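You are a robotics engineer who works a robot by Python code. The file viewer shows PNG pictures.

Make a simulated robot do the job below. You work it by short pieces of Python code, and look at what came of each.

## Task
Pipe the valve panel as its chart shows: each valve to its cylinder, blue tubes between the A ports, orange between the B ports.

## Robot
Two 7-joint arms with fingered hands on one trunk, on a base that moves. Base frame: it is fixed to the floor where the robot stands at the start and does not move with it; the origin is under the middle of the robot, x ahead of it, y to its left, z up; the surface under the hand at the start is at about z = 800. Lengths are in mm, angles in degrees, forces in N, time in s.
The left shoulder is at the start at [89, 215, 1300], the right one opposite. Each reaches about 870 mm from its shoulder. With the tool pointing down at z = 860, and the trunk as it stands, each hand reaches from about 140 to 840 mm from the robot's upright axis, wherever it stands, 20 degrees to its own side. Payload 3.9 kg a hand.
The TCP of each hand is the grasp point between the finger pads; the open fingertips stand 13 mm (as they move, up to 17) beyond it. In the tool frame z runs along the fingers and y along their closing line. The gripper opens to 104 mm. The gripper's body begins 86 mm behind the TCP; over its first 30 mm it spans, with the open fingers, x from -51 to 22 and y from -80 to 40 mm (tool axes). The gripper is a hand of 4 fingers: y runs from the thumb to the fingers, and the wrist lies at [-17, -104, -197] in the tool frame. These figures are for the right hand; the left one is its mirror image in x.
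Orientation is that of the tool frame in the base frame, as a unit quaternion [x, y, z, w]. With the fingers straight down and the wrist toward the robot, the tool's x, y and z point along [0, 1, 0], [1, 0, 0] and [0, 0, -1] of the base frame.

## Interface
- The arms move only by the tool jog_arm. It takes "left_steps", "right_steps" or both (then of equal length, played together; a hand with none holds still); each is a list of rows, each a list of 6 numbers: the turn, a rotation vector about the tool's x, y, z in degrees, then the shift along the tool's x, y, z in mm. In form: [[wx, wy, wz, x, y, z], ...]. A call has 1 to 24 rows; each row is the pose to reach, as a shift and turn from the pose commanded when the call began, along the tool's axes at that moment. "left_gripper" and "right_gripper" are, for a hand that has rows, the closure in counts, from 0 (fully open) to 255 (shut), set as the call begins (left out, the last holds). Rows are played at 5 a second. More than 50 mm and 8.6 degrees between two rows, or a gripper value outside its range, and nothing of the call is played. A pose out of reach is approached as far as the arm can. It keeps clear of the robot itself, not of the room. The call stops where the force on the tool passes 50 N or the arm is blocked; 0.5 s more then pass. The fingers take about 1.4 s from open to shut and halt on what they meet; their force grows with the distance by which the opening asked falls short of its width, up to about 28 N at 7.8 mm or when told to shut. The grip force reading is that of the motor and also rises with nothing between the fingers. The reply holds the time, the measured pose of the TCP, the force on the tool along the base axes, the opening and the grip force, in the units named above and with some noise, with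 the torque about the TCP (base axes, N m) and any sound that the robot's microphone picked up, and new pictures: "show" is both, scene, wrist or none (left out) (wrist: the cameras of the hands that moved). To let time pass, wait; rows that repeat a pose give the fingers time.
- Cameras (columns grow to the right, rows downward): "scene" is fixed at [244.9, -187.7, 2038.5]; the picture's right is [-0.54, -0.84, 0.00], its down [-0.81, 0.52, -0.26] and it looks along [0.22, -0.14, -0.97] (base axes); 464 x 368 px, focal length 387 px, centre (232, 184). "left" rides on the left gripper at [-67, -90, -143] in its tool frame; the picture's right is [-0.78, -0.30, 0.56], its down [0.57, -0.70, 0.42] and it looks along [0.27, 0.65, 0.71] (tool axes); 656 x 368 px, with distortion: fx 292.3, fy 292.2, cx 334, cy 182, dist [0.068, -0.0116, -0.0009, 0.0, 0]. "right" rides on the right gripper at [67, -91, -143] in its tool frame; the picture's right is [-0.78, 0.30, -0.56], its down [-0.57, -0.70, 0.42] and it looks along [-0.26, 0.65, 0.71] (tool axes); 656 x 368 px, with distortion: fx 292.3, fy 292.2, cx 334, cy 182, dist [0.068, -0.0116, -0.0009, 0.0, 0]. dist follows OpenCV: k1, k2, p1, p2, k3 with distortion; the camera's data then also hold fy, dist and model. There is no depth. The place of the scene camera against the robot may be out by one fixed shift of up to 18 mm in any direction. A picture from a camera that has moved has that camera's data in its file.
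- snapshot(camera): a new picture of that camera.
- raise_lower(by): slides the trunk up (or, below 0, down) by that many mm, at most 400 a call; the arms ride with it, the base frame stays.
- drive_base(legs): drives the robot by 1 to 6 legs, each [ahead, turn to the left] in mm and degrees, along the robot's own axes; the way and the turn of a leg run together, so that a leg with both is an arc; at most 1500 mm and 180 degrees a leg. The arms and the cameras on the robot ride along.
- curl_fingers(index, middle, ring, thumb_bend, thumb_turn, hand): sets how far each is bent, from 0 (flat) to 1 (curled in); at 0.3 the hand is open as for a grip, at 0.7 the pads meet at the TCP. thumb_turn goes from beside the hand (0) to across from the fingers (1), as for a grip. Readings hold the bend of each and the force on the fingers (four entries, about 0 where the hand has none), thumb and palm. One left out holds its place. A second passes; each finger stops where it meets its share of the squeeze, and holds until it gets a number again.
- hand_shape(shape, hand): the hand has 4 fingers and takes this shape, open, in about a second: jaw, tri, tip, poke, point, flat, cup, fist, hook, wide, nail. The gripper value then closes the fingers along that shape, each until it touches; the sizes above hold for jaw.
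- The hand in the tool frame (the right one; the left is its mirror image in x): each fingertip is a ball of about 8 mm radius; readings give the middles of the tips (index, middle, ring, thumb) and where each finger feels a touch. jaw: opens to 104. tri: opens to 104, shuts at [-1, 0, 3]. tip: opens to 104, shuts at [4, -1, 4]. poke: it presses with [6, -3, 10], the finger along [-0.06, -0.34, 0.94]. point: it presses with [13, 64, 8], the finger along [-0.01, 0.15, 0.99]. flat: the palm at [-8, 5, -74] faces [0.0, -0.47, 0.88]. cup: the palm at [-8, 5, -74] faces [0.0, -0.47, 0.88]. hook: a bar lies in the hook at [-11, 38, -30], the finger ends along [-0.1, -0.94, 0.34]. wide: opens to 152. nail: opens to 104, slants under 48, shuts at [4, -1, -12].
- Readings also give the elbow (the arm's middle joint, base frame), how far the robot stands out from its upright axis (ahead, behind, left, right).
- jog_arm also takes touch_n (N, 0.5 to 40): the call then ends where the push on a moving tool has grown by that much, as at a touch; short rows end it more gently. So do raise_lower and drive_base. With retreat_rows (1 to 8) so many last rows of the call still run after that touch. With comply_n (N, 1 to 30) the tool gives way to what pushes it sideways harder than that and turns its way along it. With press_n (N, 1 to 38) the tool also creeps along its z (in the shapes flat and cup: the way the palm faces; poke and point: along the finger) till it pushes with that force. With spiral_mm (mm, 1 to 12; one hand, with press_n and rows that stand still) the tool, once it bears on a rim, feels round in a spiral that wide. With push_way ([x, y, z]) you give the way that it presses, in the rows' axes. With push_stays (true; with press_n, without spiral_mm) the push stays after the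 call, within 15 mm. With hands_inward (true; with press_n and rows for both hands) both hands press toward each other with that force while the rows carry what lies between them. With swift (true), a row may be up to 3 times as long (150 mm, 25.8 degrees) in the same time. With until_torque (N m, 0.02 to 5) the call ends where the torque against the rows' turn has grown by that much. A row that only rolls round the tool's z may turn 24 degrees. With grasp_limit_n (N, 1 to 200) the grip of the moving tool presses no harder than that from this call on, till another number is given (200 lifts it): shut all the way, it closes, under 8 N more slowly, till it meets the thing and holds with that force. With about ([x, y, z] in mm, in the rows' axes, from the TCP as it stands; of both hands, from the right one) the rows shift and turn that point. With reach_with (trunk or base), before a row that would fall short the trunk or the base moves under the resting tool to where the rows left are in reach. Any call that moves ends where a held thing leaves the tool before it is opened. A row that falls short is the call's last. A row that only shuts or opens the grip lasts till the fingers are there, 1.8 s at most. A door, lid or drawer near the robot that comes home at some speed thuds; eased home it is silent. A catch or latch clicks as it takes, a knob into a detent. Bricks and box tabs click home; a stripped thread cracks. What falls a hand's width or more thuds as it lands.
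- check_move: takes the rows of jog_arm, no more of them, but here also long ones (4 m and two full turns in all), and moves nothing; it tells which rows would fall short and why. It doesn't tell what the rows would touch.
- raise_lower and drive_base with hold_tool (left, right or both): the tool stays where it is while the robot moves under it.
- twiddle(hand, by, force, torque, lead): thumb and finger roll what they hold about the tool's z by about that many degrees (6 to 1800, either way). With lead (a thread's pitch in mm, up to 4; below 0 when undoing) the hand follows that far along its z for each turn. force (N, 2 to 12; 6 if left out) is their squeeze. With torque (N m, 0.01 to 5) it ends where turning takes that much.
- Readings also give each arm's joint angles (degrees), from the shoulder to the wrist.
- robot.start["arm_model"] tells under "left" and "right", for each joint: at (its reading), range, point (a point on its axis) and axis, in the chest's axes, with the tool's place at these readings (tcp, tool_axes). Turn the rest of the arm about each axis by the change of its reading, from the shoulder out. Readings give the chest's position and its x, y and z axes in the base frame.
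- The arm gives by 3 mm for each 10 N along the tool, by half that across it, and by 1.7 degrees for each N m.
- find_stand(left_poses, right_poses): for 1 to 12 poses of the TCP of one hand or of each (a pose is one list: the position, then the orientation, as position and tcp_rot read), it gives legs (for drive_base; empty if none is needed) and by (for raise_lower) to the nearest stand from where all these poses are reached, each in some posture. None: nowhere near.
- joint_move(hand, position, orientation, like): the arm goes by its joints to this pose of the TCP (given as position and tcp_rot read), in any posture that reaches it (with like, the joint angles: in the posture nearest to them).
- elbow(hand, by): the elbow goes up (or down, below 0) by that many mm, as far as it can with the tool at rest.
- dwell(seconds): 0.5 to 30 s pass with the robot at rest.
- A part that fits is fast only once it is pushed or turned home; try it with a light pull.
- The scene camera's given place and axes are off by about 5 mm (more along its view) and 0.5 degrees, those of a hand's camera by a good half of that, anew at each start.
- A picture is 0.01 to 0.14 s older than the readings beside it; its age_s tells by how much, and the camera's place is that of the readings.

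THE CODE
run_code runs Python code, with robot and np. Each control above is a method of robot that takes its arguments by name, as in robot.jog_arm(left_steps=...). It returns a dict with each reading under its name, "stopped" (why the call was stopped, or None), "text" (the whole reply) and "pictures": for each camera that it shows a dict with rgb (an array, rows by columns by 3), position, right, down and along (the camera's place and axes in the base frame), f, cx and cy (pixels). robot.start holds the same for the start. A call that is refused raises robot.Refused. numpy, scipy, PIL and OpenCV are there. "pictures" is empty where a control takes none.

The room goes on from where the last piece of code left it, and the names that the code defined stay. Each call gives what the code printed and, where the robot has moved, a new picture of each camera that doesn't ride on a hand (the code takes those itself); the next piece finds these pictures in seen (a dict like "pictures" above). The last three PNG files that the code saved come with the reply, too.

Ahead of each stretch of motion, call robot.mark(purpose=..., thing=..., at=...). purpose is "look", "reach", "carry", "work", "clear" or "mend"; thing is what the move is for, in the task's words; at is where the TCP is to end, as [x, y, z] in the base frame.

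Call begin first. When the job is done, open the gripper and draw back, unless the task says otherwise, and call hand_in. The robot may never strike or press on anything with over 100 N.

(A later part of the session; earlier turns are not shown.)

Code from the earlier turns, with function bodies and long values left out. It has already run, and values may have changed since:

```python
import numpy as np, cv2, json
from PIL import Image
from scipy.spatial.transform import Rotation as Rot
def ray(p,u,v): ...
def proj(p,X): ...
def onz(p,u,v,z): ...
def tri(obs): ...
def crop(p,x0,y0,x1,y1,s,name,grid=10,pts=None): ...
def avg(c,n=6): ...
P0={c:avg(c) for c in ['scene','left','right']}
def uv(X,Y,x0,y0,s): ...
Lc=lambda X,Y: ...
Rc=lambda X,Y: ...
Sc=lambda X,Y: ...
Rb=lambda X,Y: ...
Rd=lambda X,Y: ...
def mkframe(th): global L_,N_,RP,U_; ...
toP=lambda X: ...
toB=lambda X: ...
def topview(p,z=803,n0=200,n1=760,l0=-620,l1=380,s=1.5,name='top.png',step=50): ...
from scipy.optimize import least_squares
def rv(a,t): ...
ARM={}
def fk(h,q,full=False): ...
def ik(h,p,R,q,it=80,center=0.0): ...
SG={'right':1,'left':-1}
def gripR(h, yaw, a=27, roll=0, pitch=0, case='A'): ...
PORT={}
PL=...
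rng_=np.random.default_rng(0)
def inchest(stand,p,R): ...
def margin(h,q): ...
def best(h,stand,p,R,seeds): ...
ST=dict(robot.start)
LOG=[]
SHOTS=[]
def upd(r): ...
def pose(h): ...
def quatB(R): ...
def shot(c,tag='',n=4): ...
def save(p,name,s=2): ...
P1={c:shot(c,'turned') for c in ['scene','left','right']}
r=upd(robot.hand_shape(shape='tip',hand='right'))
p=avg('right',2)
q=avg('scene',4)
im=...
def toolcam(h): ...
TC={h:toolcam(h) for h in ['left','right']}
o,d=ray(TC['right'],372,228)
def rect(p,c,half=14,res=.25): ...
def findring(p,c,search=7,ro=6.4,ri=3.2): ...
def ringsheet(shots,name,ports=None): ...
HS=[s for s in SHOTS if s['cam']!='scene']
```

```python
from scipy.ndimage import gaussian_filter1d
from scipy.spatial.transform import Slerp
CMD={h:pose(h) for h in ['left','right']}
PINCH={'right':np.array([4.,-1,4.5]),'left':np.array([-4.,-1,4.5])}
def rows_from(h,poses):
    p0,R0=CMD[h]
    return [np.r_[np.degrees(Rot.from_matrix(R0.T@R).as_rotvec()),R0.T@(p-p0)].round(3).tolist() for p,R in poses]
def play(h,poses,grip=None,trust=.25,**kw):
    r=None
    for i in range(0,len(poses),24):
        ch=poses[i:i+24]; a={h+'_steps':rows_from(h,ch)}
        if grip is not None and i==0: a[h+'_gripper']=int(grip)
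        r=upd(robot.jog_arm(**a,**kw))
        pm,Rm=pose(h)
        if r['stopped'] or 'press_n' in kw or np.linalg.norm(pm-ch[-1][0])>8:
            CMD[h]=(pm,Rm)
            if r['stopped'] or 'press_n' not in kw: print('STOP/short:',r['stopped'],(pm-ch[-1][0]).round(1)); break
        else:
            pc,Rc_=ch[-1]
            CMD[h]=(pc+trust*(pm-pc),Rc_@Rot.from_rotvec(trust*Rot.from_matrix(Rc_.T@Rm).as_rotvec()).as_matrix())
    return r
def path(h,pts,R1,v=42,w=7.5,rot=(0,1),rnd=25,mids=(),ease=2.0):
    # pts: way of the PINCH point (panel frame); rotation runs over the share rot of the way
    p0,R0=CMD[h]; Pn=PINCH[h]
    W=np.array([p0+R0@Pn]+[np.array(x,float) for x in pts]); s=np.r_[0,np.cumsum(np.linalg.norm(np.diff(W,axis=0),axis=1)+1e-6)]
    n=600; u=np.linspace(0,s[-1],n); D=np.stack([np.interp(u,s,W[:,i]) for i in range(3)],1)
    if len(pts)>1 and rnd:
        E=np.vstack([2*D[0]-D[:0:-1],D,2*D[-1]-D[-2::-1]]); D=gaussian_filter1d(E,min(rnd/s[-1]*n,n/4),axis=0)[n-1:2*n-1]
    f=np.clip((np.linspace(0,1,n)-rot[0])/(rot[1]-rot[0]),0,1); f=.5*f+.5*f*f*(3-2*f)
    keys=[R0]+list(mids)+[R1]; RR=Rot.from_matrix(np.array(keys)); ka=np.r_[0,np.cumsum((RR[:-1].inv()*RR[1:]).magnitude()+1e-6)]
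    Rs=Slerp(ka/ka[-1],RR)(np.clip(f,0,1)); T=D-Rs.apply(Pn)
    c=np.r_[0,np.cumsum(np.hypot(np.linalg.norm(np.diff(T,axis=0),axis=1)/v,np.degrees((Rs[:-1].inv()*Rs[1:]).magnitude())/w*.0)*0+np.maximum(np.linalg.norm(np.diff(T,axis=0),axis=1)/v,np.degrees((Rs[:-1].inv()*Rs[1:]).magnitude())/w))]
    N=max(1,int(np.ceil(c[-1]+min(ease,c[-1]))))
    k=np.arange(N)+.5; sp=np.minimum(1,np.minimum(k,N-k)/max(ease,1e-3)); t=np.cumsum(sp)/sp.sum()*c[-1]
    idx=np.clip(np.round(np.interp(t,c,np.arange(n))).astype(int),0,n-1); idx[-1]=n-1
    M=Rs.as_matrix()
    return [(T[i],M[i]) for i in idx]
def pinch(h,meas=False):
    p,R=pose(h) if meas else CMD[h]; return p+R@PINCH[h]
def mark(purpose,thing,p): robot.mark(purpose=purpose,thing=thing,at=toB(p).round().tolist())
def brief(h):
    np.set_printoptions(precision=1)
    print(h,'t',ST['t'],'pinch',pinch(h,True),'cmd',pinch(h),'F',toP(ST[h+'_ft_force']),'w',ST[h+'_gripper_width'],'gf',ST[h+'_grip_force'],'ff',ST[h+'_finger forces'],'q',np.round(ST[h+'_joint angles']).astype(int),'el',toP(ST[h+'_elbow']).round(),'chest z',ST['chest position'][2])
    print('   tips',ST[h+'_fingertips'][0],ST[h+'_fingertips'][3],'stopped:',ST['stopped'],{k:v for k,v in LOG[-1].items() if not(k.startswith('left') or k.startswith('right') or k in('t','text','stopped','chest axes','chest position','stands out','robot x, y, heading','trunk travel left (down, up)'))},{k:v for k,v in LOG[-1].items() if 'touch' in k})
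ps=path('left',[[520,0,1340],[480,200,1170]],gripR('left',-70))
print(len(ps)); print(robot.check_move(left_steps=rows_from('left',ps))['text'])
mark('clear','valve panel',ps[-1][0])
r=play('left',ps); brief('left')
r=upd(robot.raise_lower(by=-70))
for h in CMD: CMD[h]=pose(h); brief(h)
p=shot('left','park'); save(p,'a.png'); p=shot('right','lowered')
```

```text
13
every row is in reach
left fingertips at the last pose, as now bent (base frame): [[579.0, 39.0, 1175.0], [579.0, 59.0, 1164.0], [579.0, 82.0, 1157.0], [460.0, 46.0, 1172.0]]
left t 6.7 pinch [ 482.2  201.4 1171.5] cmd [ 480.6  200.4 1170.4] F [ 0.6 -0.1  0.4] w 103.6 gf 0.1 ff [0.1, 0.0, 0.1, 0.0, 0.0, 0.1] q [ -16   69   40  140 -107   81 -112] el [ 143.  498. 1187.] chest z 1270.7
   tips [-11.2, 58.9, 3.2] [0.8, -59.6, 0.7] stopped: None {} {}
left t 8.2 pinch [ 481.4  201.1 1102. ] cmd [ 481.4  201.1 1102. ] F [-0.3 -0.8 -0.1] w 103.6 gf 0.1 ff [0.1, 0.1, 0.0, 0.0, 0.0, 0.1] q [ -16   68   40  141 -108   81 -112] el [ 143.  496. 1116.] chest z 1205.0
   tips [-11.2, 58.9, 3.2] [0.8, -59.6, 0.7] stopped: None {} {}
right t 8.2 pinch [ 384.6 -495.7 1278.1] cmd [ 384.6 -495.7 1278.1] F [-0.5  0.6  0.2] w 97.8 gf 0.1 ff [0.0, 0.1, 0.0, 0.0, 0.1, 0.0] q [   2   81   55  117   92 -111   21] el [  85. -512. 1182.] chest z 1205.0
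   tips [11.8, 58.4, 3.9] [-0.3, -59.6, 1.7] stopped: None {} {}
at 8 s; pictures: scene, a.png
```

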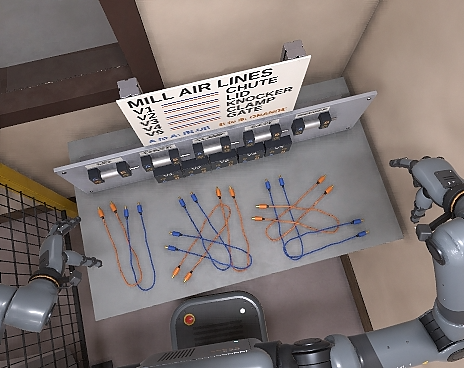

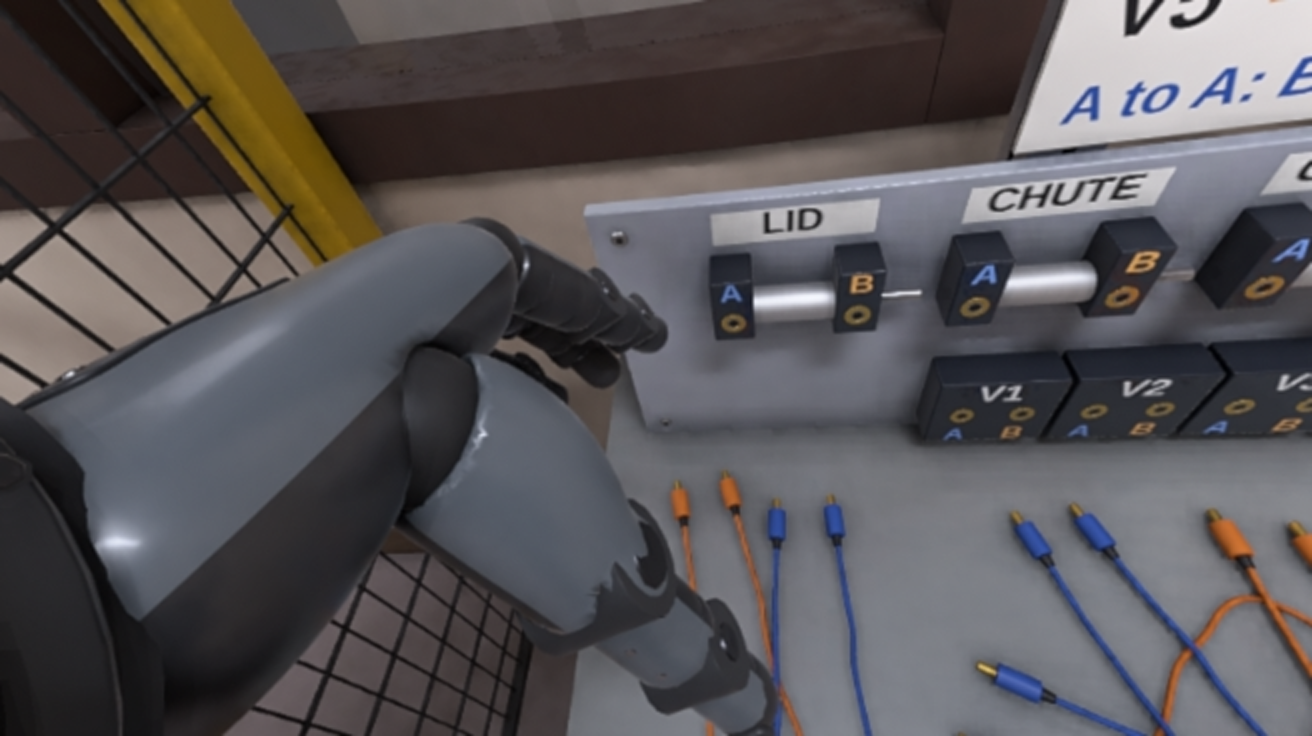

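```python
CAL={'left':np.zeros(6),'right':np.zeros(6)}   # mount correction in camera axes: shift mm, turn deg
def camfix(p,c6,d6=np.zeros(6)):
    M=np.stack([p['right'],p['down'],p['along']],1); u,_,vt=np.linalg.svd(M); M=u@vt
    t=c6+d6; q=dict(p); q['position']=p['position']+M@t[:3]; M2=M@Rot.from_rotvec(np.radians(t[3:])).as_matrix()
    q['right'],q['down'],q['along']=M2.T; return q
PP0=np.array([668,0,-147.5,-177,974,851,150,80,90,42,0.]); PP=PP0.copy()
def ports_from(x):
    n0,yaw,lc,lv,zc,zv,pc,ac,pv,av,dn=x; D={}
    for i,nm in enumerate(['LID','CHUTE','CLAMP','GATE','KNOCKER']):
        for s,e in((1,'A'),(-1,'B')): D[nm+e]=[0,lc+(2-i)*pc+s*ac/2,zc]; D[f'V{i+1}{e}']=[dn,lv+(2-i)*pv+s*av/2,zv]
    return {k:np.array([n0+v[0]-np.radians(yaw)*(v[1]+170),v[1],v[2]]) for k,v in D.items()}
def detect(s,search=9,thr=.55,skip=()):
    p=camfix(s['p'],CAL[s['cam']],s.get('d',np.zeros(6))); ob={}
    for k in PORT:
        if k in skip: continue
        f=findring(p,PORT[k],search,7.0,3.2)
        if f and f[1]>thr and f[3]>.2: ob[k]=f[0]
    s['rings']=ob; return ob
def BA(verbose=True):
    global PP
    HS=[s for s in SHOTS if s['cam']!='scene' and (s.get('rings') or s.get('pts'))]
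    names=sorted({k for s in HS for k in s.get('pts',{})}); 
    X0=np.array([FEAT[k] for k in names]).ravel()
    def unpack(x): return x[:11],{'left':x[11:17],'right':x[17:23]},x[23:23+6*len(HS)].reshape(-1,6),dict(zip(names,x[23+6*len(HS):].reshape(-1,3)))
    def res(x):
        pp,cal,dd,F=unpack(x); D=ports_from(pp); out=[]
        for s,d in zip(HS,dd):
            p=camfix(s['p'],cal[s['cam']],d); ks=list(s.get('rings',{})); fs=list(s.get('pts',{}))
            X=np.array([D[k] for k in ks]+[F[k] for k in fs]); O=np.array([s['rings'][k] for k in ks]+[s['pts'][k] for k in fs])
            e=(np.atleast_2d(proj(p,toB(X)))-O)/.3; e=e/np.sqrt(np.sqrt(1+(e**2).sum(1,keepdims=True)/4)); out+=[e.ravel(),d[:3]/1.0,d[3:]/.08]
        for c in cal.values(): out+=[c[:3]/2.5,c[3:]/.3]
        out.append((pp-PP0)/np.array([20,3,20,20,20,20,3,3,3,3,1.5]))
        return np.concatenate(out)
    x0=np.r_[PP,CAL['left'],CAL['right'],np.concatenate([s.get('d',np.zeros(6)) for s in HS]),X0]
    so=least_squares(res,x0); pp,cal,dd,F=unpack(so.x); PP=pp.copy(); CAL.update(cal); PORT.update(ports_from(pp)); FEAT.update(F)
    sd=np.sqrt(np.diag(np.linalg.pinv(so.jac.T@so.jac)))
    np.set_printoptions(precision=2)
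    for s,d in zip(HS,dd):
        s['d']=d; s['pc']=camfix(s['p'],cal[s['cam']],d)
        e=[np.linalg.norm(proj(s['pc'],toB(PORT[k]))-v) for k,v in s.get('rings',{}).items()]+[np.linalg.norm(proj(s['pc'],toB(FEAT[k]))-v) for k,v in s.get('pts',{}).items()]
        if verbose: print(s['cam'],s['tag'],len(e),'med %.2f max %.2f'%(np.median(e),max(e)),d)
    print('panel',pp,'\n  sd',sd[:11]); print('cal',cal,'\n  sd',sd[11:23])
FEAT={}
HS=[s for s in SHOTS if s['cam']!='scene']
for it in range(2):
    for s in HS: detect(s,search=12 if it==0 else 4,thr=.55)
    BA()
ringsheet([s for s in HS if 'pc' in s],'a.png')
```

```text
right start 19 med 0.06 max 0.29 [ 0.67 -0.59 -0.25  0.04  0.01  0.01]
left turned 6 med 0.05 max 0.11 [ 0.06 -0.28 -0.43  0.    0.01 -0.03]
right turned 14 med 0.08 max 0.19 [-1.17  0.2   0.46 -0.03 -0.04 -0.02]
left park 10 med 0.07 max 0.16 [-0.03  0.1  -0.01 -0.    0.    0.01]
right lowered 14 med 0.08 max 0.16 [ 0.27  0.35  0.13 -0.02  0.02  0.01]
panel [ 667.69   -0.14 -150.2  -180.16  976.25  855.69  150.59   80.37   90.33   42.22    0.14] 
  sd [2.74 0.18 1.81 1.82 2.15 2.59 0.63 0.37 0.39 0.25 0.46]
cal {'left': array([ 0.15, -1.11, -2.72,  0.02,  0.2 , -0.29]), 'right': array([-1.46, -0.23,  2.1 , -0.11, -0.05, -0.03])} 
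  sd [1.99 1.8  1.89 0.17 0.19 0.16 1.86 1.78 1.82 0.17 0.15 0.14]
right start 19 med 0.07 max 0.30 [ 0.7  -0.58 -0.23  0.04  0.01  0.01]
left turned 6 med 0.05 max 0.14 [ 0.06 -0.29 -0.4   0.    0.01 -0.03]
right turned 14 med 0.09 max 0.16 [-1.15  0.23  0.44 -0.02 -0.04 -0.02]
left park 10 med 0.07 max 0.14 [-0.03  0.12 -0.02 -0.    0.    0.01]
right lowered 14 med 0.05 max 0.15 [ 0.22  0.32  0.11 -0.03  0.03  0.01]
panel [ 667.8    -0.14 -150.25 -180.18  976.22  855.53  150.6    80.42   90.36   42.21    0.24] 
  sd [2.74 0.18 1.81 1.82 2.15 2.59 0.63 0.37 0.39 0.25 0.46]
cal {'left': array([ 0.2 , -1.08, -2.66,  0.03,  0.2 , -0.3 ]), 'right': array([-1.42, -0.21,  1.99, -0.1 , -0.04, -0.03])} 
  sd [1.99 1.79 1.89 0.17 0.19 0.16 1.86 1.78 1.82 0.17 0.15 0.14]
at 8 s; pictures: a.png
```

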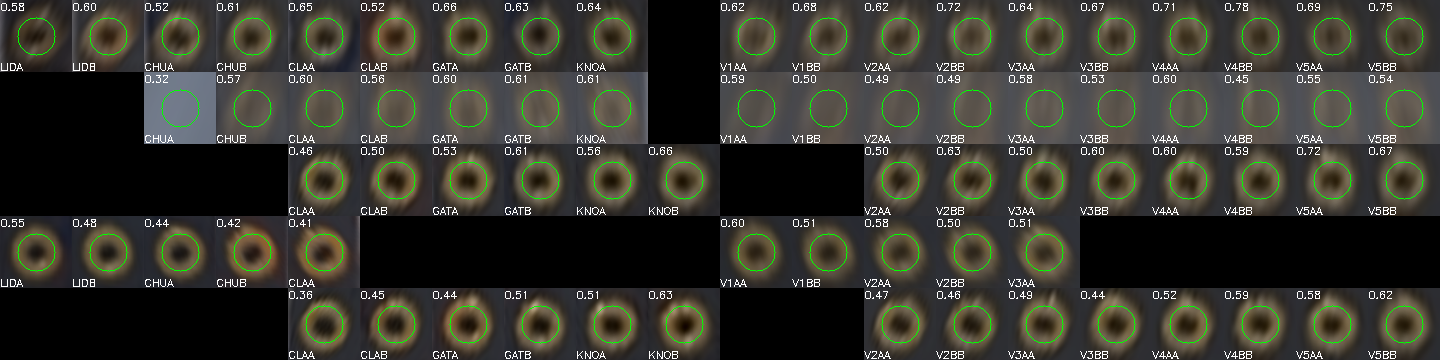

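```python
def chestT():
    A=np.array(ST['chest axes']).T; return toP(ST['chest position']),RP.T@A
def fkP(h,q):
    c,A=chestT(); p,R,pts,_=fk(h,q,True); return c+A@p,A@R,c+pts@A.T
def ikP(h,p,R,q,**k):
    c,A=chestT(); return ik(h,A.T@(p-c),A.T@R,q,**k)
def tcp_for(h,pp,R): return np.array(pp,float)-R@PINCH[h]
h='right'; q0=np.array(ST['right_joint angles'])
R=gripR(h,0); p=tcp_for(h,[572,-352,880],R)
sol=[]
for i in range(60):
    q,e=ikP(h,p,R,rng_.uniform(*(ARM[h]['rng'].T*.9)),it=60)
    if e<1: sol.append(q)
for q in sorted(sol,key=lambda q:(q[5]>0,q[0])): print(np.round(q).astype(int),round(margin(h,q)),fkP(h,q)[2][3].round())
q1,e=ikP(h,p,R,[78,58,-104,90,-130,78,-10],center=.3)
print(q1.round())
for f in np.linspace(0,1,9):
    pp,RR,pts=fkP(h,q0+(q1-q0)*f); print(round(f,2),pp.round(),pts[5].round(),pts[3].round())
ps=path(h,[[572,-352,880]],R); print(len(ps),robot.check_move(right_steps=rows_from(h,ps))['text'])
```

```text
[  4   2 -10 108 -37 -89  98] 25 [ 144. -234.  918.]
[  4  -6  -5 107 -43 -84  92] 17 [ 148. -192.  921.]
[  4  -7  -4 107 -44 -84  92] 16 [ 149. -188.  921.]
[  4  12 -15 109 -29 -93 105] 22 [ 143. -280.  923.]
[  6 -22   6 106 -54 -75  83] 1 [ 162. -123.  940.]
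[  6 -22   6 106 -54 -75  83] 1 [ 162. -123.  940.]
[  13   44  -35  115   -1 -100  133] 15 [ 163. -418.  998.]
[  16   51  -41  117    5 -100  140] 15 [ 173. -441. 1026.]
[ 18  54 -43 117   7 -99 142] 16 [ 177. -448. 1036.]
[ 44  72 -74 122  25 -92 163] 9 [ 223. -484. 1148.]
[ 46  72 -76 122  26 -91 164] 8 [ 225. -484. 1154.]
[ 50  73 -80 122  27 -90 166] 6 [ 231. -484. 1166.]
[ 60  75 -92 123  30 -87 171] 1 [ 245. -481. 1196.]
[ 60  75 -92 123  30 -87 171] 1 [ 245. -481. 1196.]
[   2   -8   10  121  145   85 -108] 15 [ 141. -194.  919.]
[   4  -22   17  122  137   76 -117] 1 [ 153. -128.  936.]
[  5  20  -1 118 163  96 -87] 1 [ 141. -325.  936.]
[  5  20  -1 118 163  96 -87] 1 [ 141. -325.  936.]
[  5  20  -1 118 163  96 -87] 1 [ 141. -325.  936.]
[  22   58  -29  113 -163   98  -51] 1 [ 191. -463. 1067.]
[  28   63  -37  112 -158   96  -46] 6 [ 204. -473. 1096.]
[  64   74  -80  110 -140   85  -26] 24 [ 258. -475. 1209.]
[  77   73  -96  109 -135   81  -20] 29 [ 276. -463. 1244.]
[  88   70 -109  108 -131   76  -16] 33 [ 291. -448. 1271.]
[ 101   64 -125  107 -125   69  -10] 22 [ 312. -418. 1308.]
[ 115   49 -146  105 -115   56    0] 1 [ 345. -346. 1357.]
[  77.   73.  -95.  109. -135.   81.  -21.]
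0.0 [ 385. -499. 1282.] [ 279. -505. 1479.] [  87. -513. 1183.]
0.12 [ 495. -545. 1316.] [ 331. -490. 1456.] [ 116. -512. 1178.]
0.25 [ 576. -545. 1382.] [ 380. -451. 1430.] [ 146. -509. 1176.]
0.38 [ 632. -458. 1441.] [ 423. -394. 1396.] [ 175. -504. 1178.]
0.5 [ 659. -295. 1429.] [ 455. -329. 1346.] [ 201. -498. 1183.]
0.62 [ 652. -138. 1304.] [ 473. -268. 1280.] [ 225. -490. 1193.]
0.75 [ 617.  -86. 1103.] [ 477. -229. 1201.] [ 246. -481. 1206.]
0.88 [ 581. -178.  930.] [ 472. -221. 1120.] [ 262. -472. 1222.]
1.0 [ 566. -353.  882.] [ 462. -249. 1050.] [ 275. -464. 1242.]
15 every row is in reach
right fingertips at the last pose, as now bent (base frame): [[424.0, -569.0, 884.0], [402.0, -498.0, 917.0], [384.0, -488.0, 915.0], [449.0, -453.0, 880.0]]
at 8 s; pictures: scene
```

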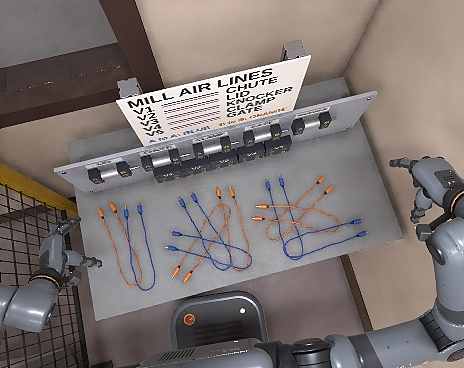

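```python
def family(h,p,R,sign,n=24):
    out=[]
    for i in range(n):
        s=np.array([rng_.uniform(-20,100),rng_.uniform(-10,90),rng_.uniform(-110,20),90,rng_.uniform(-60,60) if sign<0 else rng_.uniform(-150,-60),sign*80,rng_.uniform(60,150) if sign<0 else rng_.uniform(-90,30)])
        q,e=ikP(h,p,R,s,it=35,center=.15)
        if e<1 and q[5]*sign>0: out.append((margin(h,q),q))
    return sorted(out,key=lambda x:-x[0])
h='right'
for k in ['B4b','O4a','O4b','O2a','B5a','B5b','O5a','B3a','B3b','V3A','V5B','CLAMPA','CLAMPB','GATEB','KNOCKERB']:
    if k in PL: v=PL[k]; pp=np.array([v[0],v[1],808]); yaw=v[2]
    else: pp=PORT[k]-np.array([15,0,0]); yaw=0
    R=gripR(h,yaw); o=family(h,tcp_for(h,pp,R),R,-1,10)
    print(k,[(round(m),np.round(q).astype(int).tolist(),fkP(h,q)[2][3].round().tolist()) for m,q in o[:1]])
```

```text
B4b [(33, [1, 10, -16, 99, -32, -82, 111], [128.0, -267.0, 919.0])]
O4a [(26, [16, 81, -62, 118, 1, -23, 113], [126.0, -507.0, 1145.0])]
O4b [(20, [8, 81, -59, 124, -7, -29, 119], [106.0, -507.0, 1140.0])]
O2a [(17, [10, -6, -36, 85, -44, -96, 128], [176.0, -182.0, 928.0])]
B5a [(10, [26, -10, 45, 78, -66, -105, 144], [247.0, -196.0, 954.0])]
B5b [(29, [74, 83, -118, 110, 84, -85, -137], [222.0, -490.0, 1243.0])]
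O5a [(15, [32, -8, 28, 62, -62, -98, 141], [277.0, -197.0, 973.0])]
B3a [(34, [2, 14, -58, 110, -25, -70, 93], [119.0, -270.0, 919.0])]
B3b [(33, [-5, 10, -61, 111, -33, -70, 92], [80.0, -246.0, 916.0])]
V3A [(18, [23, -5, -29, 80, -38, -97, 123], [234.0, -187.0, 949.0])]
V5B [(32, [17, 9, -9, 88, -28, -83, 105], [209.0, -271.0, 939.0])]
CLAMPA [(6, [33, -16, -24, 82, -46, -109, 113], [268.0, -133.0, 983.0])]
CLAMPB [(10, [29, -11, -17, 90, -46, -105, 104], [258.0, -160.0, 968.0])]
GATEB [(17, [26, 2, -5, 97, -35, -98, 93], [254.0, -232.0, 957.0])]
KNOCKERB [(28, [31, 66, -35, 102, 27, -87, 128], [206.0, -480.0, 1115.0])]
at 8 s; pictures: none, as the robot has not moved
```

```python
HP=np.array([[12,66,8],[0,-68,8],[-51,40,-60],[22,40,-60],[-51,-80,-110],[22,-80,-110],[85,-100,-160],[67,-91,-130]],float)
h='right'; q0=np.array(ST['right_joint angles'])
for tgt,yw in [([470,-380,960],0),([500,-360,920],0),([572,-352,880],0),([450,-420,1000],-20)]:
    R=gripR(h,yw); p=tcp_for(h,tgt,R)
    q1,e=ikP(h,p,R,[78,58,-104,90,-130,78,-10],center=.3)
    ext=[];dev=[]
    a=CMD[h][0]
    for f in np.linspace(0,1,31):
        pp,RR,pts=fkP(h,q0+(q1-q0)*f); ext.append(pp+HP@RR.T); t=np.clip((pp-a)@(p-a)/((p-a)@(p-a)),0,1); dev.append(np.linalg.norm(pp-a-t*(p-a)))
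    ext=np.vstack(ext); print(tgt,q1.round(),round(margin(h,q1)),'max',ext.max(0).round(),'min',ext.min(0).round(),'dev',round(max(dev)))
```

```text
[470, -380, 960] [  49.   99.  -58.  135. -133.   87.  -29.] 9 max [ 610.  -90. 1552.] min [ 294. -563.  945.] dev 395
[500, -360, 920] [  66.   88.  -81.  127. -137.   87.  -23.] 17 max [ 640.  -67. 1533.] min [ 294. -566.  902.] dev 403
[572, -352, 880] [  77.   73.  -95.  109. -135.   81.  -21.] 29 max [ 694.  -66. 1505.] min [ 294. -581.  859.] dev 403
[450, -420, 1000] [  60.  101.  -64.  131. -122.   99.  -20.] 13 max [ 610.  -85. 1568.] min [ 294. -560.  975.] dev 409
at 8 s; pictures: none, as the robot has not moved
```

```python
def key(h,k,dz=0,roll=0):
    if k in PL: v=PL[k]; pp=np.array([v[0],v[1],808+dz]); yaw=v[2]
    else: pp=PORT[k]-np.array([13,0,0]); yaw=0
    R=gripR(h,yaw,roll=roll); return tcp_for(h,pp,R),R
for seq in [['B4b','V5A','O4a','V5B','O4b','GATEB','O2a','V4B','B5a','V4A'],['B4a','GATEA','O5a','V3B','B3a','V3A','O2b','CLAMPB'],['V5A','O5b','KNOCKERB','B3b','KNOCKERA','B5b','CLAMPA']]:
    print(seq,robot.check_move(right_steps=rows_from('right',[key('right',k) for k in seq]))['text'].split('right fingertips')[0])
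for seq in [['B2a','V1A','B2b','CHUTEA','O3a','V1B','B1b','V2A','O1b','V2B'],['O3b','CHUTEB','B1a','LIDA','O1a','LIDB']]:
    print(seq,robot.check_move(left_steps=rows_from('left',[key('left',k) for k in seq]))['text'].split('left fingertips')[0])
```

```text
['B4b', 'V5A', 'O4a', 'V5B', 'O4b', 'GATEB', 'O2a', 'V4B', 'B5a', 'V4A'] every row is in reach

['B4a', 'GATEA', 'O5a', 'V3B', 'B3a', 'V3A', 'O2b', 'CLAMPB'] every row is in reach

['V5A', 'O5b', 'KNOCKERB', 'B3b', 'KNOCKERA', 'B5b', 'CLAMPA'] right hand would fall short: row 7 (row 7: the arm would meet the robot's body; short by 412.0 mm and 67.0 degrees; another posture of the arm reaches the last pose; with reach_with the robot looks for a place from which the rows are in reach)

['B2a', 'V1A', 'B2b', 'CHUTEA', 'O3a', 'V1B', 'B1b', 'V2A', 'O1b', 'V2B'] left hand would fall short: row 1, 2, 3, 4, 5, 6, 7, 8, 9, 10 (row 1: joint 1, 2 at its end (1 is at the shoulder); short by 227.0 mm and 51.0 degrees; another posture of the arm reaches the last pose; with reach_with the robot looks for a place from which the rows are in reach)

['O3b', 'CHUTEB', 'B1a', 'LIDA', 'O1a', 'LIDB'] left hand would fall short: row 1, 2 (row 1: joint 7 at its end (1 is at the shoulder); short by 250.0 mm and 109.0 degrees; another posture of the arm reaches the last pose; with reach_with the robot looks for a place from which the rows are in reach)
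at 8 s; pictures: scene
```

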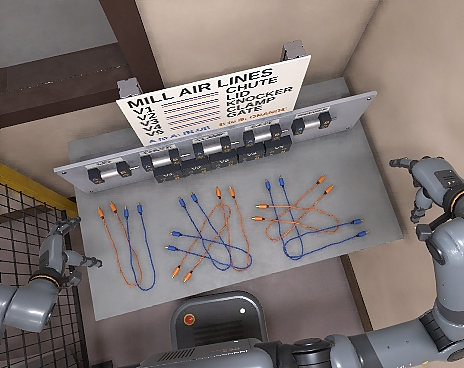

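```python
def cur(c,tag=''):
    shot(c,tag); s=SHOTS[-1]
    if c!='scene':
        s['cmd']=CMD[c]; s['pc']=camfix(s['p'],CAL[c]); s['tips']=np.array(ST[c+'_fingertips']); s['q']=np.array(ST[c+'_joint angles'])
    return s
h='right'
R=gripR(h,0); ps=path(h,[[500,-400,1050],[572,-352,870]],R,rot=(0,.85),rnd=60)
print(len(ps),robot.check_move(right_steps=rows_from(h,ps))['text'])
mark('reach','blue tube',ps[-1][0])
r=play(h,ps,grip=180); brief(h)
s=cur(h,'hover B4b'); crop(s['pc'],130,100,460,368,4,'a.png',pts=proj(s['pc'],toB([[577,-350,807],[577,-303,807]])))
save(s['p'],'b.png')
```

```text
16 every row is in reach
right fingertips at the last pose, as now bent (base frame): [[424.0, -569.0, 874.0], [402.0, -498.0, 907.0], [384.0, -488.0, 905.0], [449.0, -453.0, 870.0]]
right t 11.8 pinch [ 572.9 -353.   867.6] cmd [ 572.2 -352.3  869.4] F [-0.1 -1.4  0.4] w 30.6 gf 0.2 ff [0.0, 0.0, 0.0, 0.0, 0.0, 0.1] q [ 21  57 -48 117  10 -98 146] el [ 183. -456. 1048.] chest z 1201.4
   tips [9.1, 22.2, 3.9] [-1.1, -23.9, 3.5] stopped: None {} {}
at 12 s; pictures: scene, a.png, b.png
```

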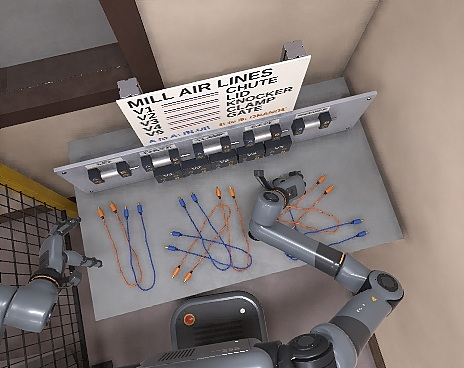

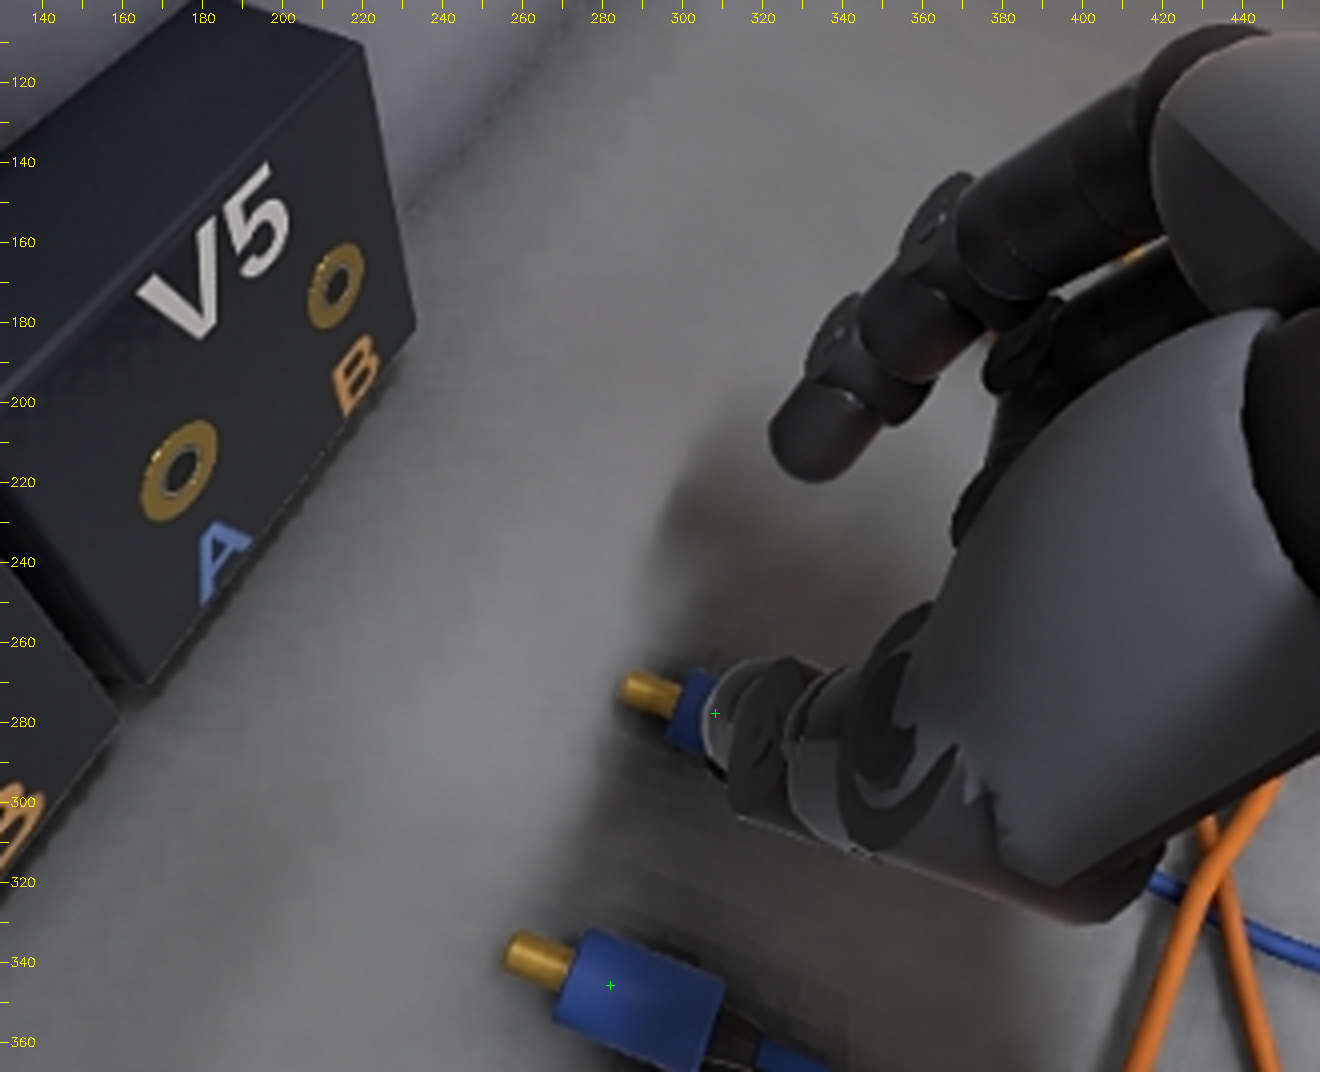

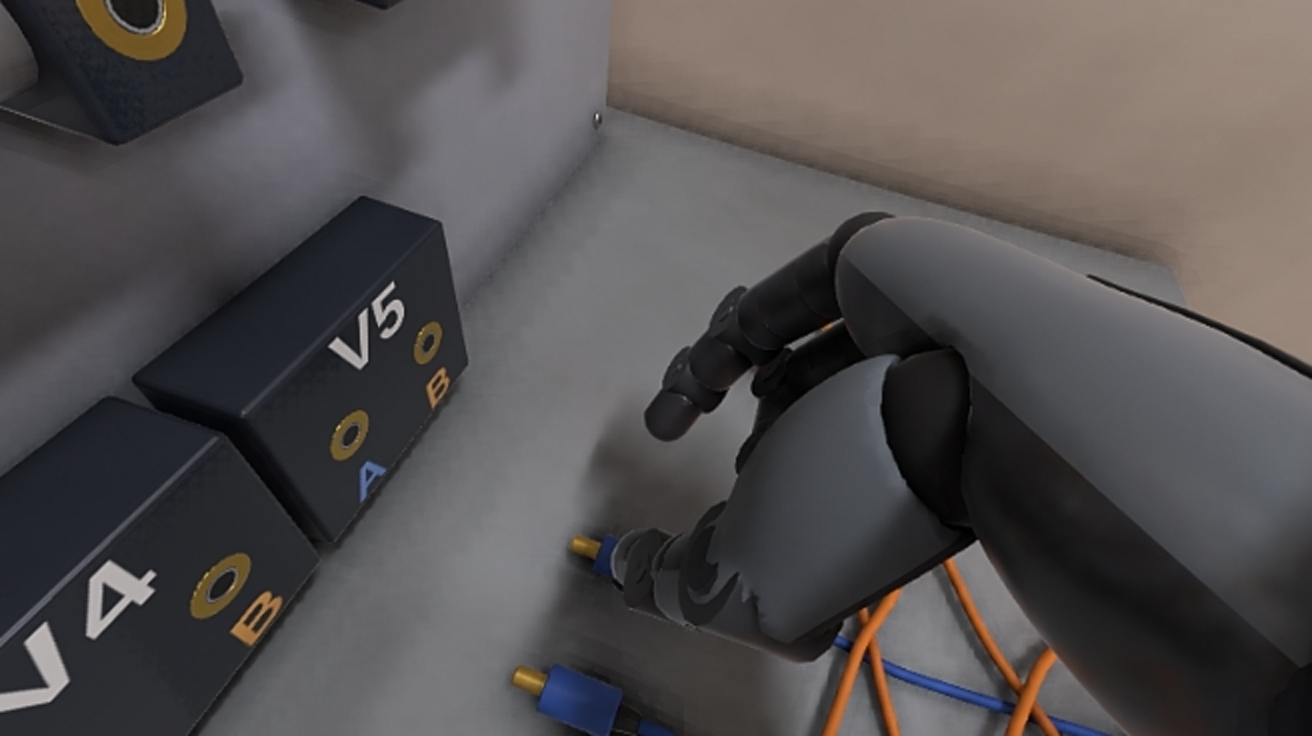

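```python
PINCH={'right':np.array([3.7,-.9,3.8]),'left':np.array([-3.7,-.9,3.8])}
SKEW=16.
def gripR(h,yaw,a=27,roll=0,pitch=0,skew=None):
    skew=SKEW if skew is None else skew
    d=np.array([1.,0,0]);up=np.array([0,0,1.]); a=np.radians(a)
    x=(np.cos(a)*d+np.sin(a)*up)*SG[h]; z=np.sin(a)*d-np.cos(a)*up; y=np.cross(z,x)
    B=Rot.from_euler('z',-skew*SG[h],degrees=True).as_matrix()
    return Rot.from_euler('ZYX',[yaw,-pitch,roll],degrees=True).as_matrix()@np.stack([x,y,z],1)@B.T
print((gripR('right',0)@np.array([8.6,30,0])).round(1),(gripR('left',0)@np.array([-8.6,30,0])).round(1))
for seq in [['B4b','V5A','O4a','V5B','O4b','GATEB','O2a','V4B','B5a','V4A'],['B4a','GATEA','O5a','V3B','B3a','V3A','O2b','CLAMPB'],['V5A','O5b','KNOCKERB','B3b','KNOCKERA']]:
    print(seq,robot.check_move(right_steps=rows_from('right',[key('right',k) for k in seq]))['text'].split('right fingertips')[0])
PP0[6:10]=[150,80,90,42]
s=SHOTS[-1]; print(detect(s,search=8,thr=.5))
import inspect
src=inspect.getsource(BA) if False else None
```

```text
[ -0.  -31.2  -0. ] [-0.  31.2 -0. ]
['B4b', 'V5A', 'O4a', 'V5B', 'O4b', 'GATEB', 'O2a', 'V4B', 'B5a', 'V4A'] every row is in reach

['B4a', 'GATEA', 'O5a', 'V3B', 'B3a', 'V3A', 'O2b', 'CLAMPB'] every row is in reach

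['V5A', 'O5b', 'KNOCKERB', 'B3b', 'KNOCKERA'] every row is in reach

{}
at 12 s; pictures: scene
```

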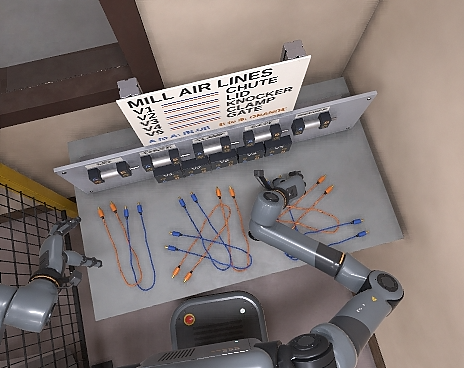

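```python
s=SHOTS[-1]; print(s['tag'])
ims=[]
for k in ['V4B','V5A','V5B','GATEB']:
    im=rect(s['pc'],PORT[k],20,.125)[0].copy()
    for rr in (4,8): cv2.circle(im,(160,160),rr*8,(0,255,0),1)
    ims.append(im); print(k,findring(s['pc'],PORT[k],8,7,3.2),findring(s['pc'],PORT[k],8,7.5,4))
Image.fromarray(np.hstack(ims)).save('a.png')
```

```text
hover B4b
V4B (array([108.5, 292.5]), np.float32(0.38776967), array([ 667.7, -289.9,  852.5]), np.float64(0.5228029151448869)) (array([109.9, 292. ]), np.float32(0.7663224), array([ 667.7, -290.4,  851.8]), np.float64(0.5228029151448869))
V5A (array([173.8, 216.7]), np.float32(0.3883044), array([ 667.6, -339.5,  852.8]), np.float64(0.492662223771749)) (array([174.5, 217.2]), np.float32(0.7734882), array([ 667.6, -339.8,  851.8]), np.float64(0.492662223771749))
V5B (array([213. , 170.7]), np.float32(0.42504105), array([ 667.5, -382.5,  852.8]), np.float64(0.45303636162106)) (array([213.5, 170.9]), np.float32(0.78947115), array([ 667.5, -383. ,  852. ]), np.float64(0.45303636162106))
GATEB None None
at 12 s; pictures: a.png
```

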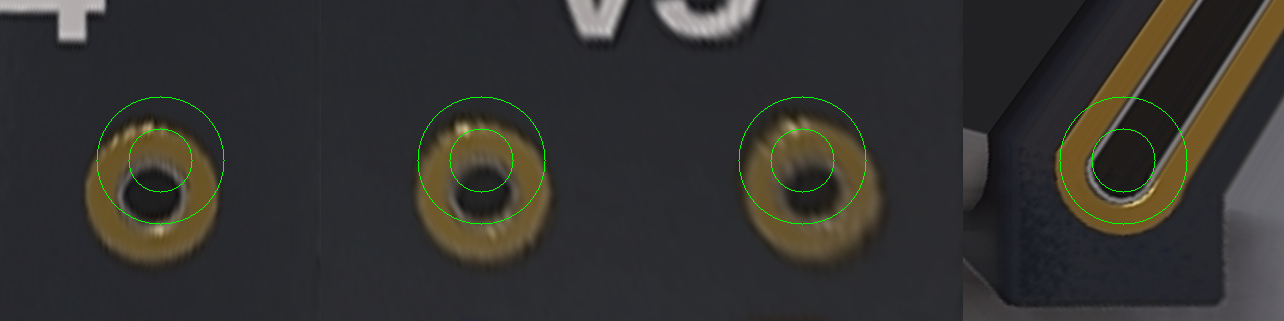

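```python
def findring(p,c,search=7,ro=8.2,ri=4.5):
    res=.2; hw=10.4; search=round(search/res)*res; half=search+hw
    Xb=toB(c); v=Xb-p['position']
    if v@p['along']<.45*np.linalg.norm(v): return None
    q=proj(p,toB(c+np.array([[0,9,0],[0,-9,0],[0,0,9],[0,0,-9]])))
    if q.min()<0 or q[:,0].max()>p['rgb'].shape[1]-1 or q[:,1].max()>p['rgb'].shape[0]-1: return None
    im,ok=rect(p,c,half,res); f=im.astype(np.float32)
    y=f[...,0]*.5+f[...,1]*.5-f[...,2]
    g=np.arange(-hw,hw+1e-6,res); rr=np.hypot(*np.meshgrid(g,g)); T=((rr<ro)&(rr>ri)).astype(np.float32); T=cv2.GaussianBlur(T,(0,0),max(2,np.linalg.norm(v)/292/res*.6))
    Cc=cv2.matchTemplate(y,T,cv2.TM_CCOEFF_NORMED,mask=(rr<hw).astype(np.float32)); Cc=np.nan_to_num(Cc,nan=-1,posinf=-1,neginf=-1)
    j,i=np.unravel_index(Cc.argmax(),Cc.shape)
    if min(i,j)==0 or max(i,j)==Cc.shape[0]-1: return None
    c2=c+np.array([0,search-i*res,search-j*res])
    return proj(p,toB(c2)),float(Cc[j,i]),c2,abs(toP(v)[0])/np.linalg.norm(v)
USED=set()
def detect(s,search=6,thr=.7,skip=()):
    p=camfix(s['p'],CAL[s['cam']],s.get('d',np.zeros(6))); ob={}
    for k in PORT:
        if k in skip: continue
        f=findring(p,PORT[k],search)
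        if f and f[1]>thr and f[3]>.15: ob[k]=f[0]
    s['rings']=ob; return ob
def BA(verbose=True):
    global PP
    HS=[s for s in SHOTS if s['cam']!='scene' and (s.get('rings') or s.get('pts'))]
    names=sorted({k for s in HS for k in s.get('pts',{})}); 
    X0=np.array([FEAT[k] for k in names]).ravel()
    def unpack(x): return x[:11],{'left':x[11:17],'right':x[17:23]},x[23:23+6*len(HS)].reshape(-1,6),dict(zip(names,x[23+6*len(HS):].reshape(-1,3)))
    def res(x):
        pp,cal,dd,F=unpack(x); D=ports_from(pp); out=[]
        for s,d in zip(HS,dd):
            p=camfix(s['p'],cal[s['cam']],d); ks=list(s.get('rings',{})); fs=list(s.get('pts',{}))
            X=np.array([D[k] for k in ks]+[F[k] for k in fs]); O=np.array([s['rings'][k] for k in ks]+[s['pts'][k] for k in fs])
            e=(np.atleast_2d(proj(p,toB(X)))-O)/.25; e=e/np.sqrt(np.sqrt(1+(e**2).sum(1,keepdims=True)/4)); out+=[e.ravel(),d[:3]/1.0,d[3:]/.1]
        for c in cal.values(): out+=[c[:3]/2.0,c[3:]/.25]
        out.append((pp-PP0)/np.array([20,3,20,20,20,20,.05,.05,.05,.05,.3]))
        return np.concatenate(out)
    x0=np.r_[PP,CAL['left'],CAL['right'],np.concatenate([s.get('d',np.zeros(6)) for s in HS]),X0]
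    so=least_squares(res,x0,max_nfev=15); pp,cal,dd,F=unpack(so.x); PP=pp.copy(); CAL.update(cal); PORT.update(ports_from(pp)); FEAT.update(F)
    sd=np.sqrt(np.diag(np.linalg.pinv(so.jac.T@so.jac)))
    np.set_printoptions(precision=2)
    for s,d in zip(HS,dd):
        s['d']=d; s['pc']=camfix(s['p'],cal[s['cam']],d)
        e=[np.linalg.norm(proj(s['pc'],toB(PORT[k]))-v) for k,v in s.get('rings',{}).items()]+[np.linalg.norm(proj(s['pc'],toB(FEAT[k]))-v) for k,v in s.get('pts',{}).items()]
        if verbose: print(s['cam'],s['tag'],len(e),'med %.2f max %.2f'%(np.median(e),max(e)),d)
    print('panel',pp,'\n  sd',sd[:11]); print('cal',cal,'\n  sd',sd[11:23])
HS=[s for s in SHOTS if s['cam']!='scene']
for s in HS: detect(s,thr=.65)
BA()
# plug model: axis coordinate t=0 at the body's front face
DIM=dict(rb=7.,Lb=25.,rt=3.,Lt=12.,rr=4.,Lr=8.)
def maps(rgb):
    f=rgb.astype(np.float32)+4; R_,G_,B_=f[...,0],f[...,1],f[...,2]
    sm=lambda x,a,b:np.clip((x-a)/(b-a),0,1)
    blue=sm((B_-R_)/(B_+R_+20),.08,.32)
    warm=sm((R_-B_)/(R_+B_+20),.12,.36); gr=(G_-B_)/np.maximum(R_-B_,1)
    return dict(B=blue,O=warm*sm(gr,.58,.46),T=warm*sm(gr,.46,.58))
def axis(yaw,pitch): return Rot.from_euler('ZY',[yaw,-pitch],degrees=True).as_matrix()
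AA=np.linspace(0,2*np.pi,24,endpoint=False)
def hull(p,c,A,t0,t1,r):
    ring=np.outer(np.cos(AA),A[:,1])*r+np.outer(np.sin(AA),A[:,2])*r
    q=proj(p,toB(np.vstack([c+t0*A[:,0]+ring,c+t1*A[:,0]+ring])))
    return cv2.convexHull(q.astype(np.float32))[:,0]
def soft(H,xx,yy):
    a=H; b=np.roll(H,-1,0); e=b-a; n=np.stack([e[:,1],-e[:,0]],1); n/=np.linalg.norm(n,axis=1)[:,None]+1e-9
    if ((H.mean(0)-a)*n).sum()>0: n=-n
    d=(xx[...,None]*n[:,0]+yy[...,None]*n[:,1]-(a*n).sum(1)).max(-1)
    return 1/(1+np.exp(np.clip(d/.45,-30,30)))
def render(p,c,yaw,pitch,box,D=None):
    D=D or DIM; A=axis(yaw,pitch); xx,yy=np.meshgrid(np.arange(box[0],box[2]),np.arange(box[1],box[3]))
    b=soft(hull(p,c,A,-D['Lb'],0,D['rb']),xx,yy); t=soft(hull(p,c,A,0,D['Lt'],D['rt']),xx,yy)
    r=soft(hull(p,c,A,-D['Lb']-D['Lr'],-D['Lb'],D['rr']),xx,yy)
    if (toP(p['position'])-c)@A[:,0]>0: b=b*(1-t); r=r*(1-b)
    else: t=t*(1-b); b=b*(1-r)
    return b,t,r
def boxof(p,c,yaw,pitch,m=8):
    A=axis(yaw,pitch); H=np.vstack([hull(p,c,A,-DIM['Lb']-6,DIM['Lt'],DIM['rb'])]); H_,W_=p['rgb'].shape[:2]
    return [int(max(0,H[:,0].min()-m)),int(max(0,H[:,1].min()-m)),int(min(W_,H[:,0].max()+m)),int(min(H_,H[:,1].max()+m))]
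def plugres(p,M,col,c,yaw,pitch,box,D=None,occ=None):
    b,t,r=render(p,c,yaw,pitch,box,D); sl=np.s_[box[1]:box[3],box[0]:box[2]]
    w=1 if occ is None else occ[sl]
    return np.r_[((b-M[col][sl])*w).ravel(),((t-M['T'][sl])*w).ravel()]
def overlay(p,plugs,box,s,name=None,extra=None):
    im=crop(p,*box,s,'/tmp/x.png',grid=10 if name else 0,pts=extra)
    for c,yaw,pitch in plugs:
        A=axis(yaw,pitch)
        for a in [(-DIM['Lb'],0,DIM['rb']),(0,DIM['Lt'],DIM['rt']),(-DIM['Lb']-DIM['Lr'],-DIM['Lb'],DIM['rr'])]:
            H=(hull(p,c,A,*a)-box[:2]+.5)*s-.5; cv2.polylines(im,[np.round(H).astype(np.int32)],True,(0,255,0),1)
    if name: Image.fromarray(im).save(name)
    return im
use=[s for s in HS if s['cam']=='right']
c0=np.array([584.,-302,807]); 
for it in range(3):
    V=[(s['pc'],maps(s['p']['rgb']),boxof(s['pc'],c0,0,0)) for s in use]
    def f(x):
        D=dict(DIM,rb=x[4],Lb=x[5],rt=x[6],Lt=x[7]); return np.concatenate([plugres(p,M,'B',x[:3],x[3],0,b,D) for p,M,b in V])
    so=least_squares(f,np.r_[c0,0,DIM['rb'],DIM['Lb'],DIM['rt'],DIM['Lt']],diff_step=None,x_scale=1,jac=lambda x:np.stack([(f(x+d)-f(x-d))/.2 for d in np.eye(8)*.1],1),max_nfev=20); c0=so.x[:3]; print(so.x)
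DIM.update(rb=so.x[4],Lb=so.x[5],rt=so.x[6],Lt=so.x[7])
ims=[cv2.resize(overlay(p,[(c0,so.x[3],0)],b,8),(360,360)) for p,M,b in V]; Image.fromarray(np.hstack(ims)).save('a.png')
```

```text
right start 3 med 0.10 max 0.15 [ 0.4  -0.28 -0.13  0.05  0.01  0.01]
right turned 9 med 0.09 max 0.22 [-1.17  0.16  0.32 -0.03 -0.05 -0.05]
left park 10 med 0.04 max 0.12 [ 0.01 -0.15 -0.52  0.    0.04 -0.04]
right lowered 14 med 0.06 max 0.10 [ 0.11  0.21  0.21 -0.02  0.01 -0.01]
right hover B4b 3 med 0.12 max 0.14 [-0.02 -0.4   0.11 -0.01  0.02  0.04]
panel [ 666.41   -0.08 -149.36 -179.31  977.4   857.45  150.     80.     90.     41.99    0.02] 
  sd [1.02 0.15 1.   0.99 1.54 1.61 0.05 0.05 0.04 0.05 0.24]
cal {'left': array([ 0.04, -0.6 , -2.08,  0.01,  0.25, -0.27]), 'right': array([-2.68, -1.23,  1.99, -0.11, -0.06, -0.06])} 
  sd [1.36 1.52 1.58 0.16 0.15 0.14 1.15 1.09 1.45 0.13 0.12 0.13]
[ 585.18 -303.05  808.59   -0.66    6.75   24.62    2.65   10.44]
[ 585.18 -303.05  808.58   -0.66    6.75   24.62    2.65   10.45]
[ 585.18 -303.05  808.58   -0.66    6.75   24.62    2.65   10.45]
at 12 s; pictures: x.png, a.png
```

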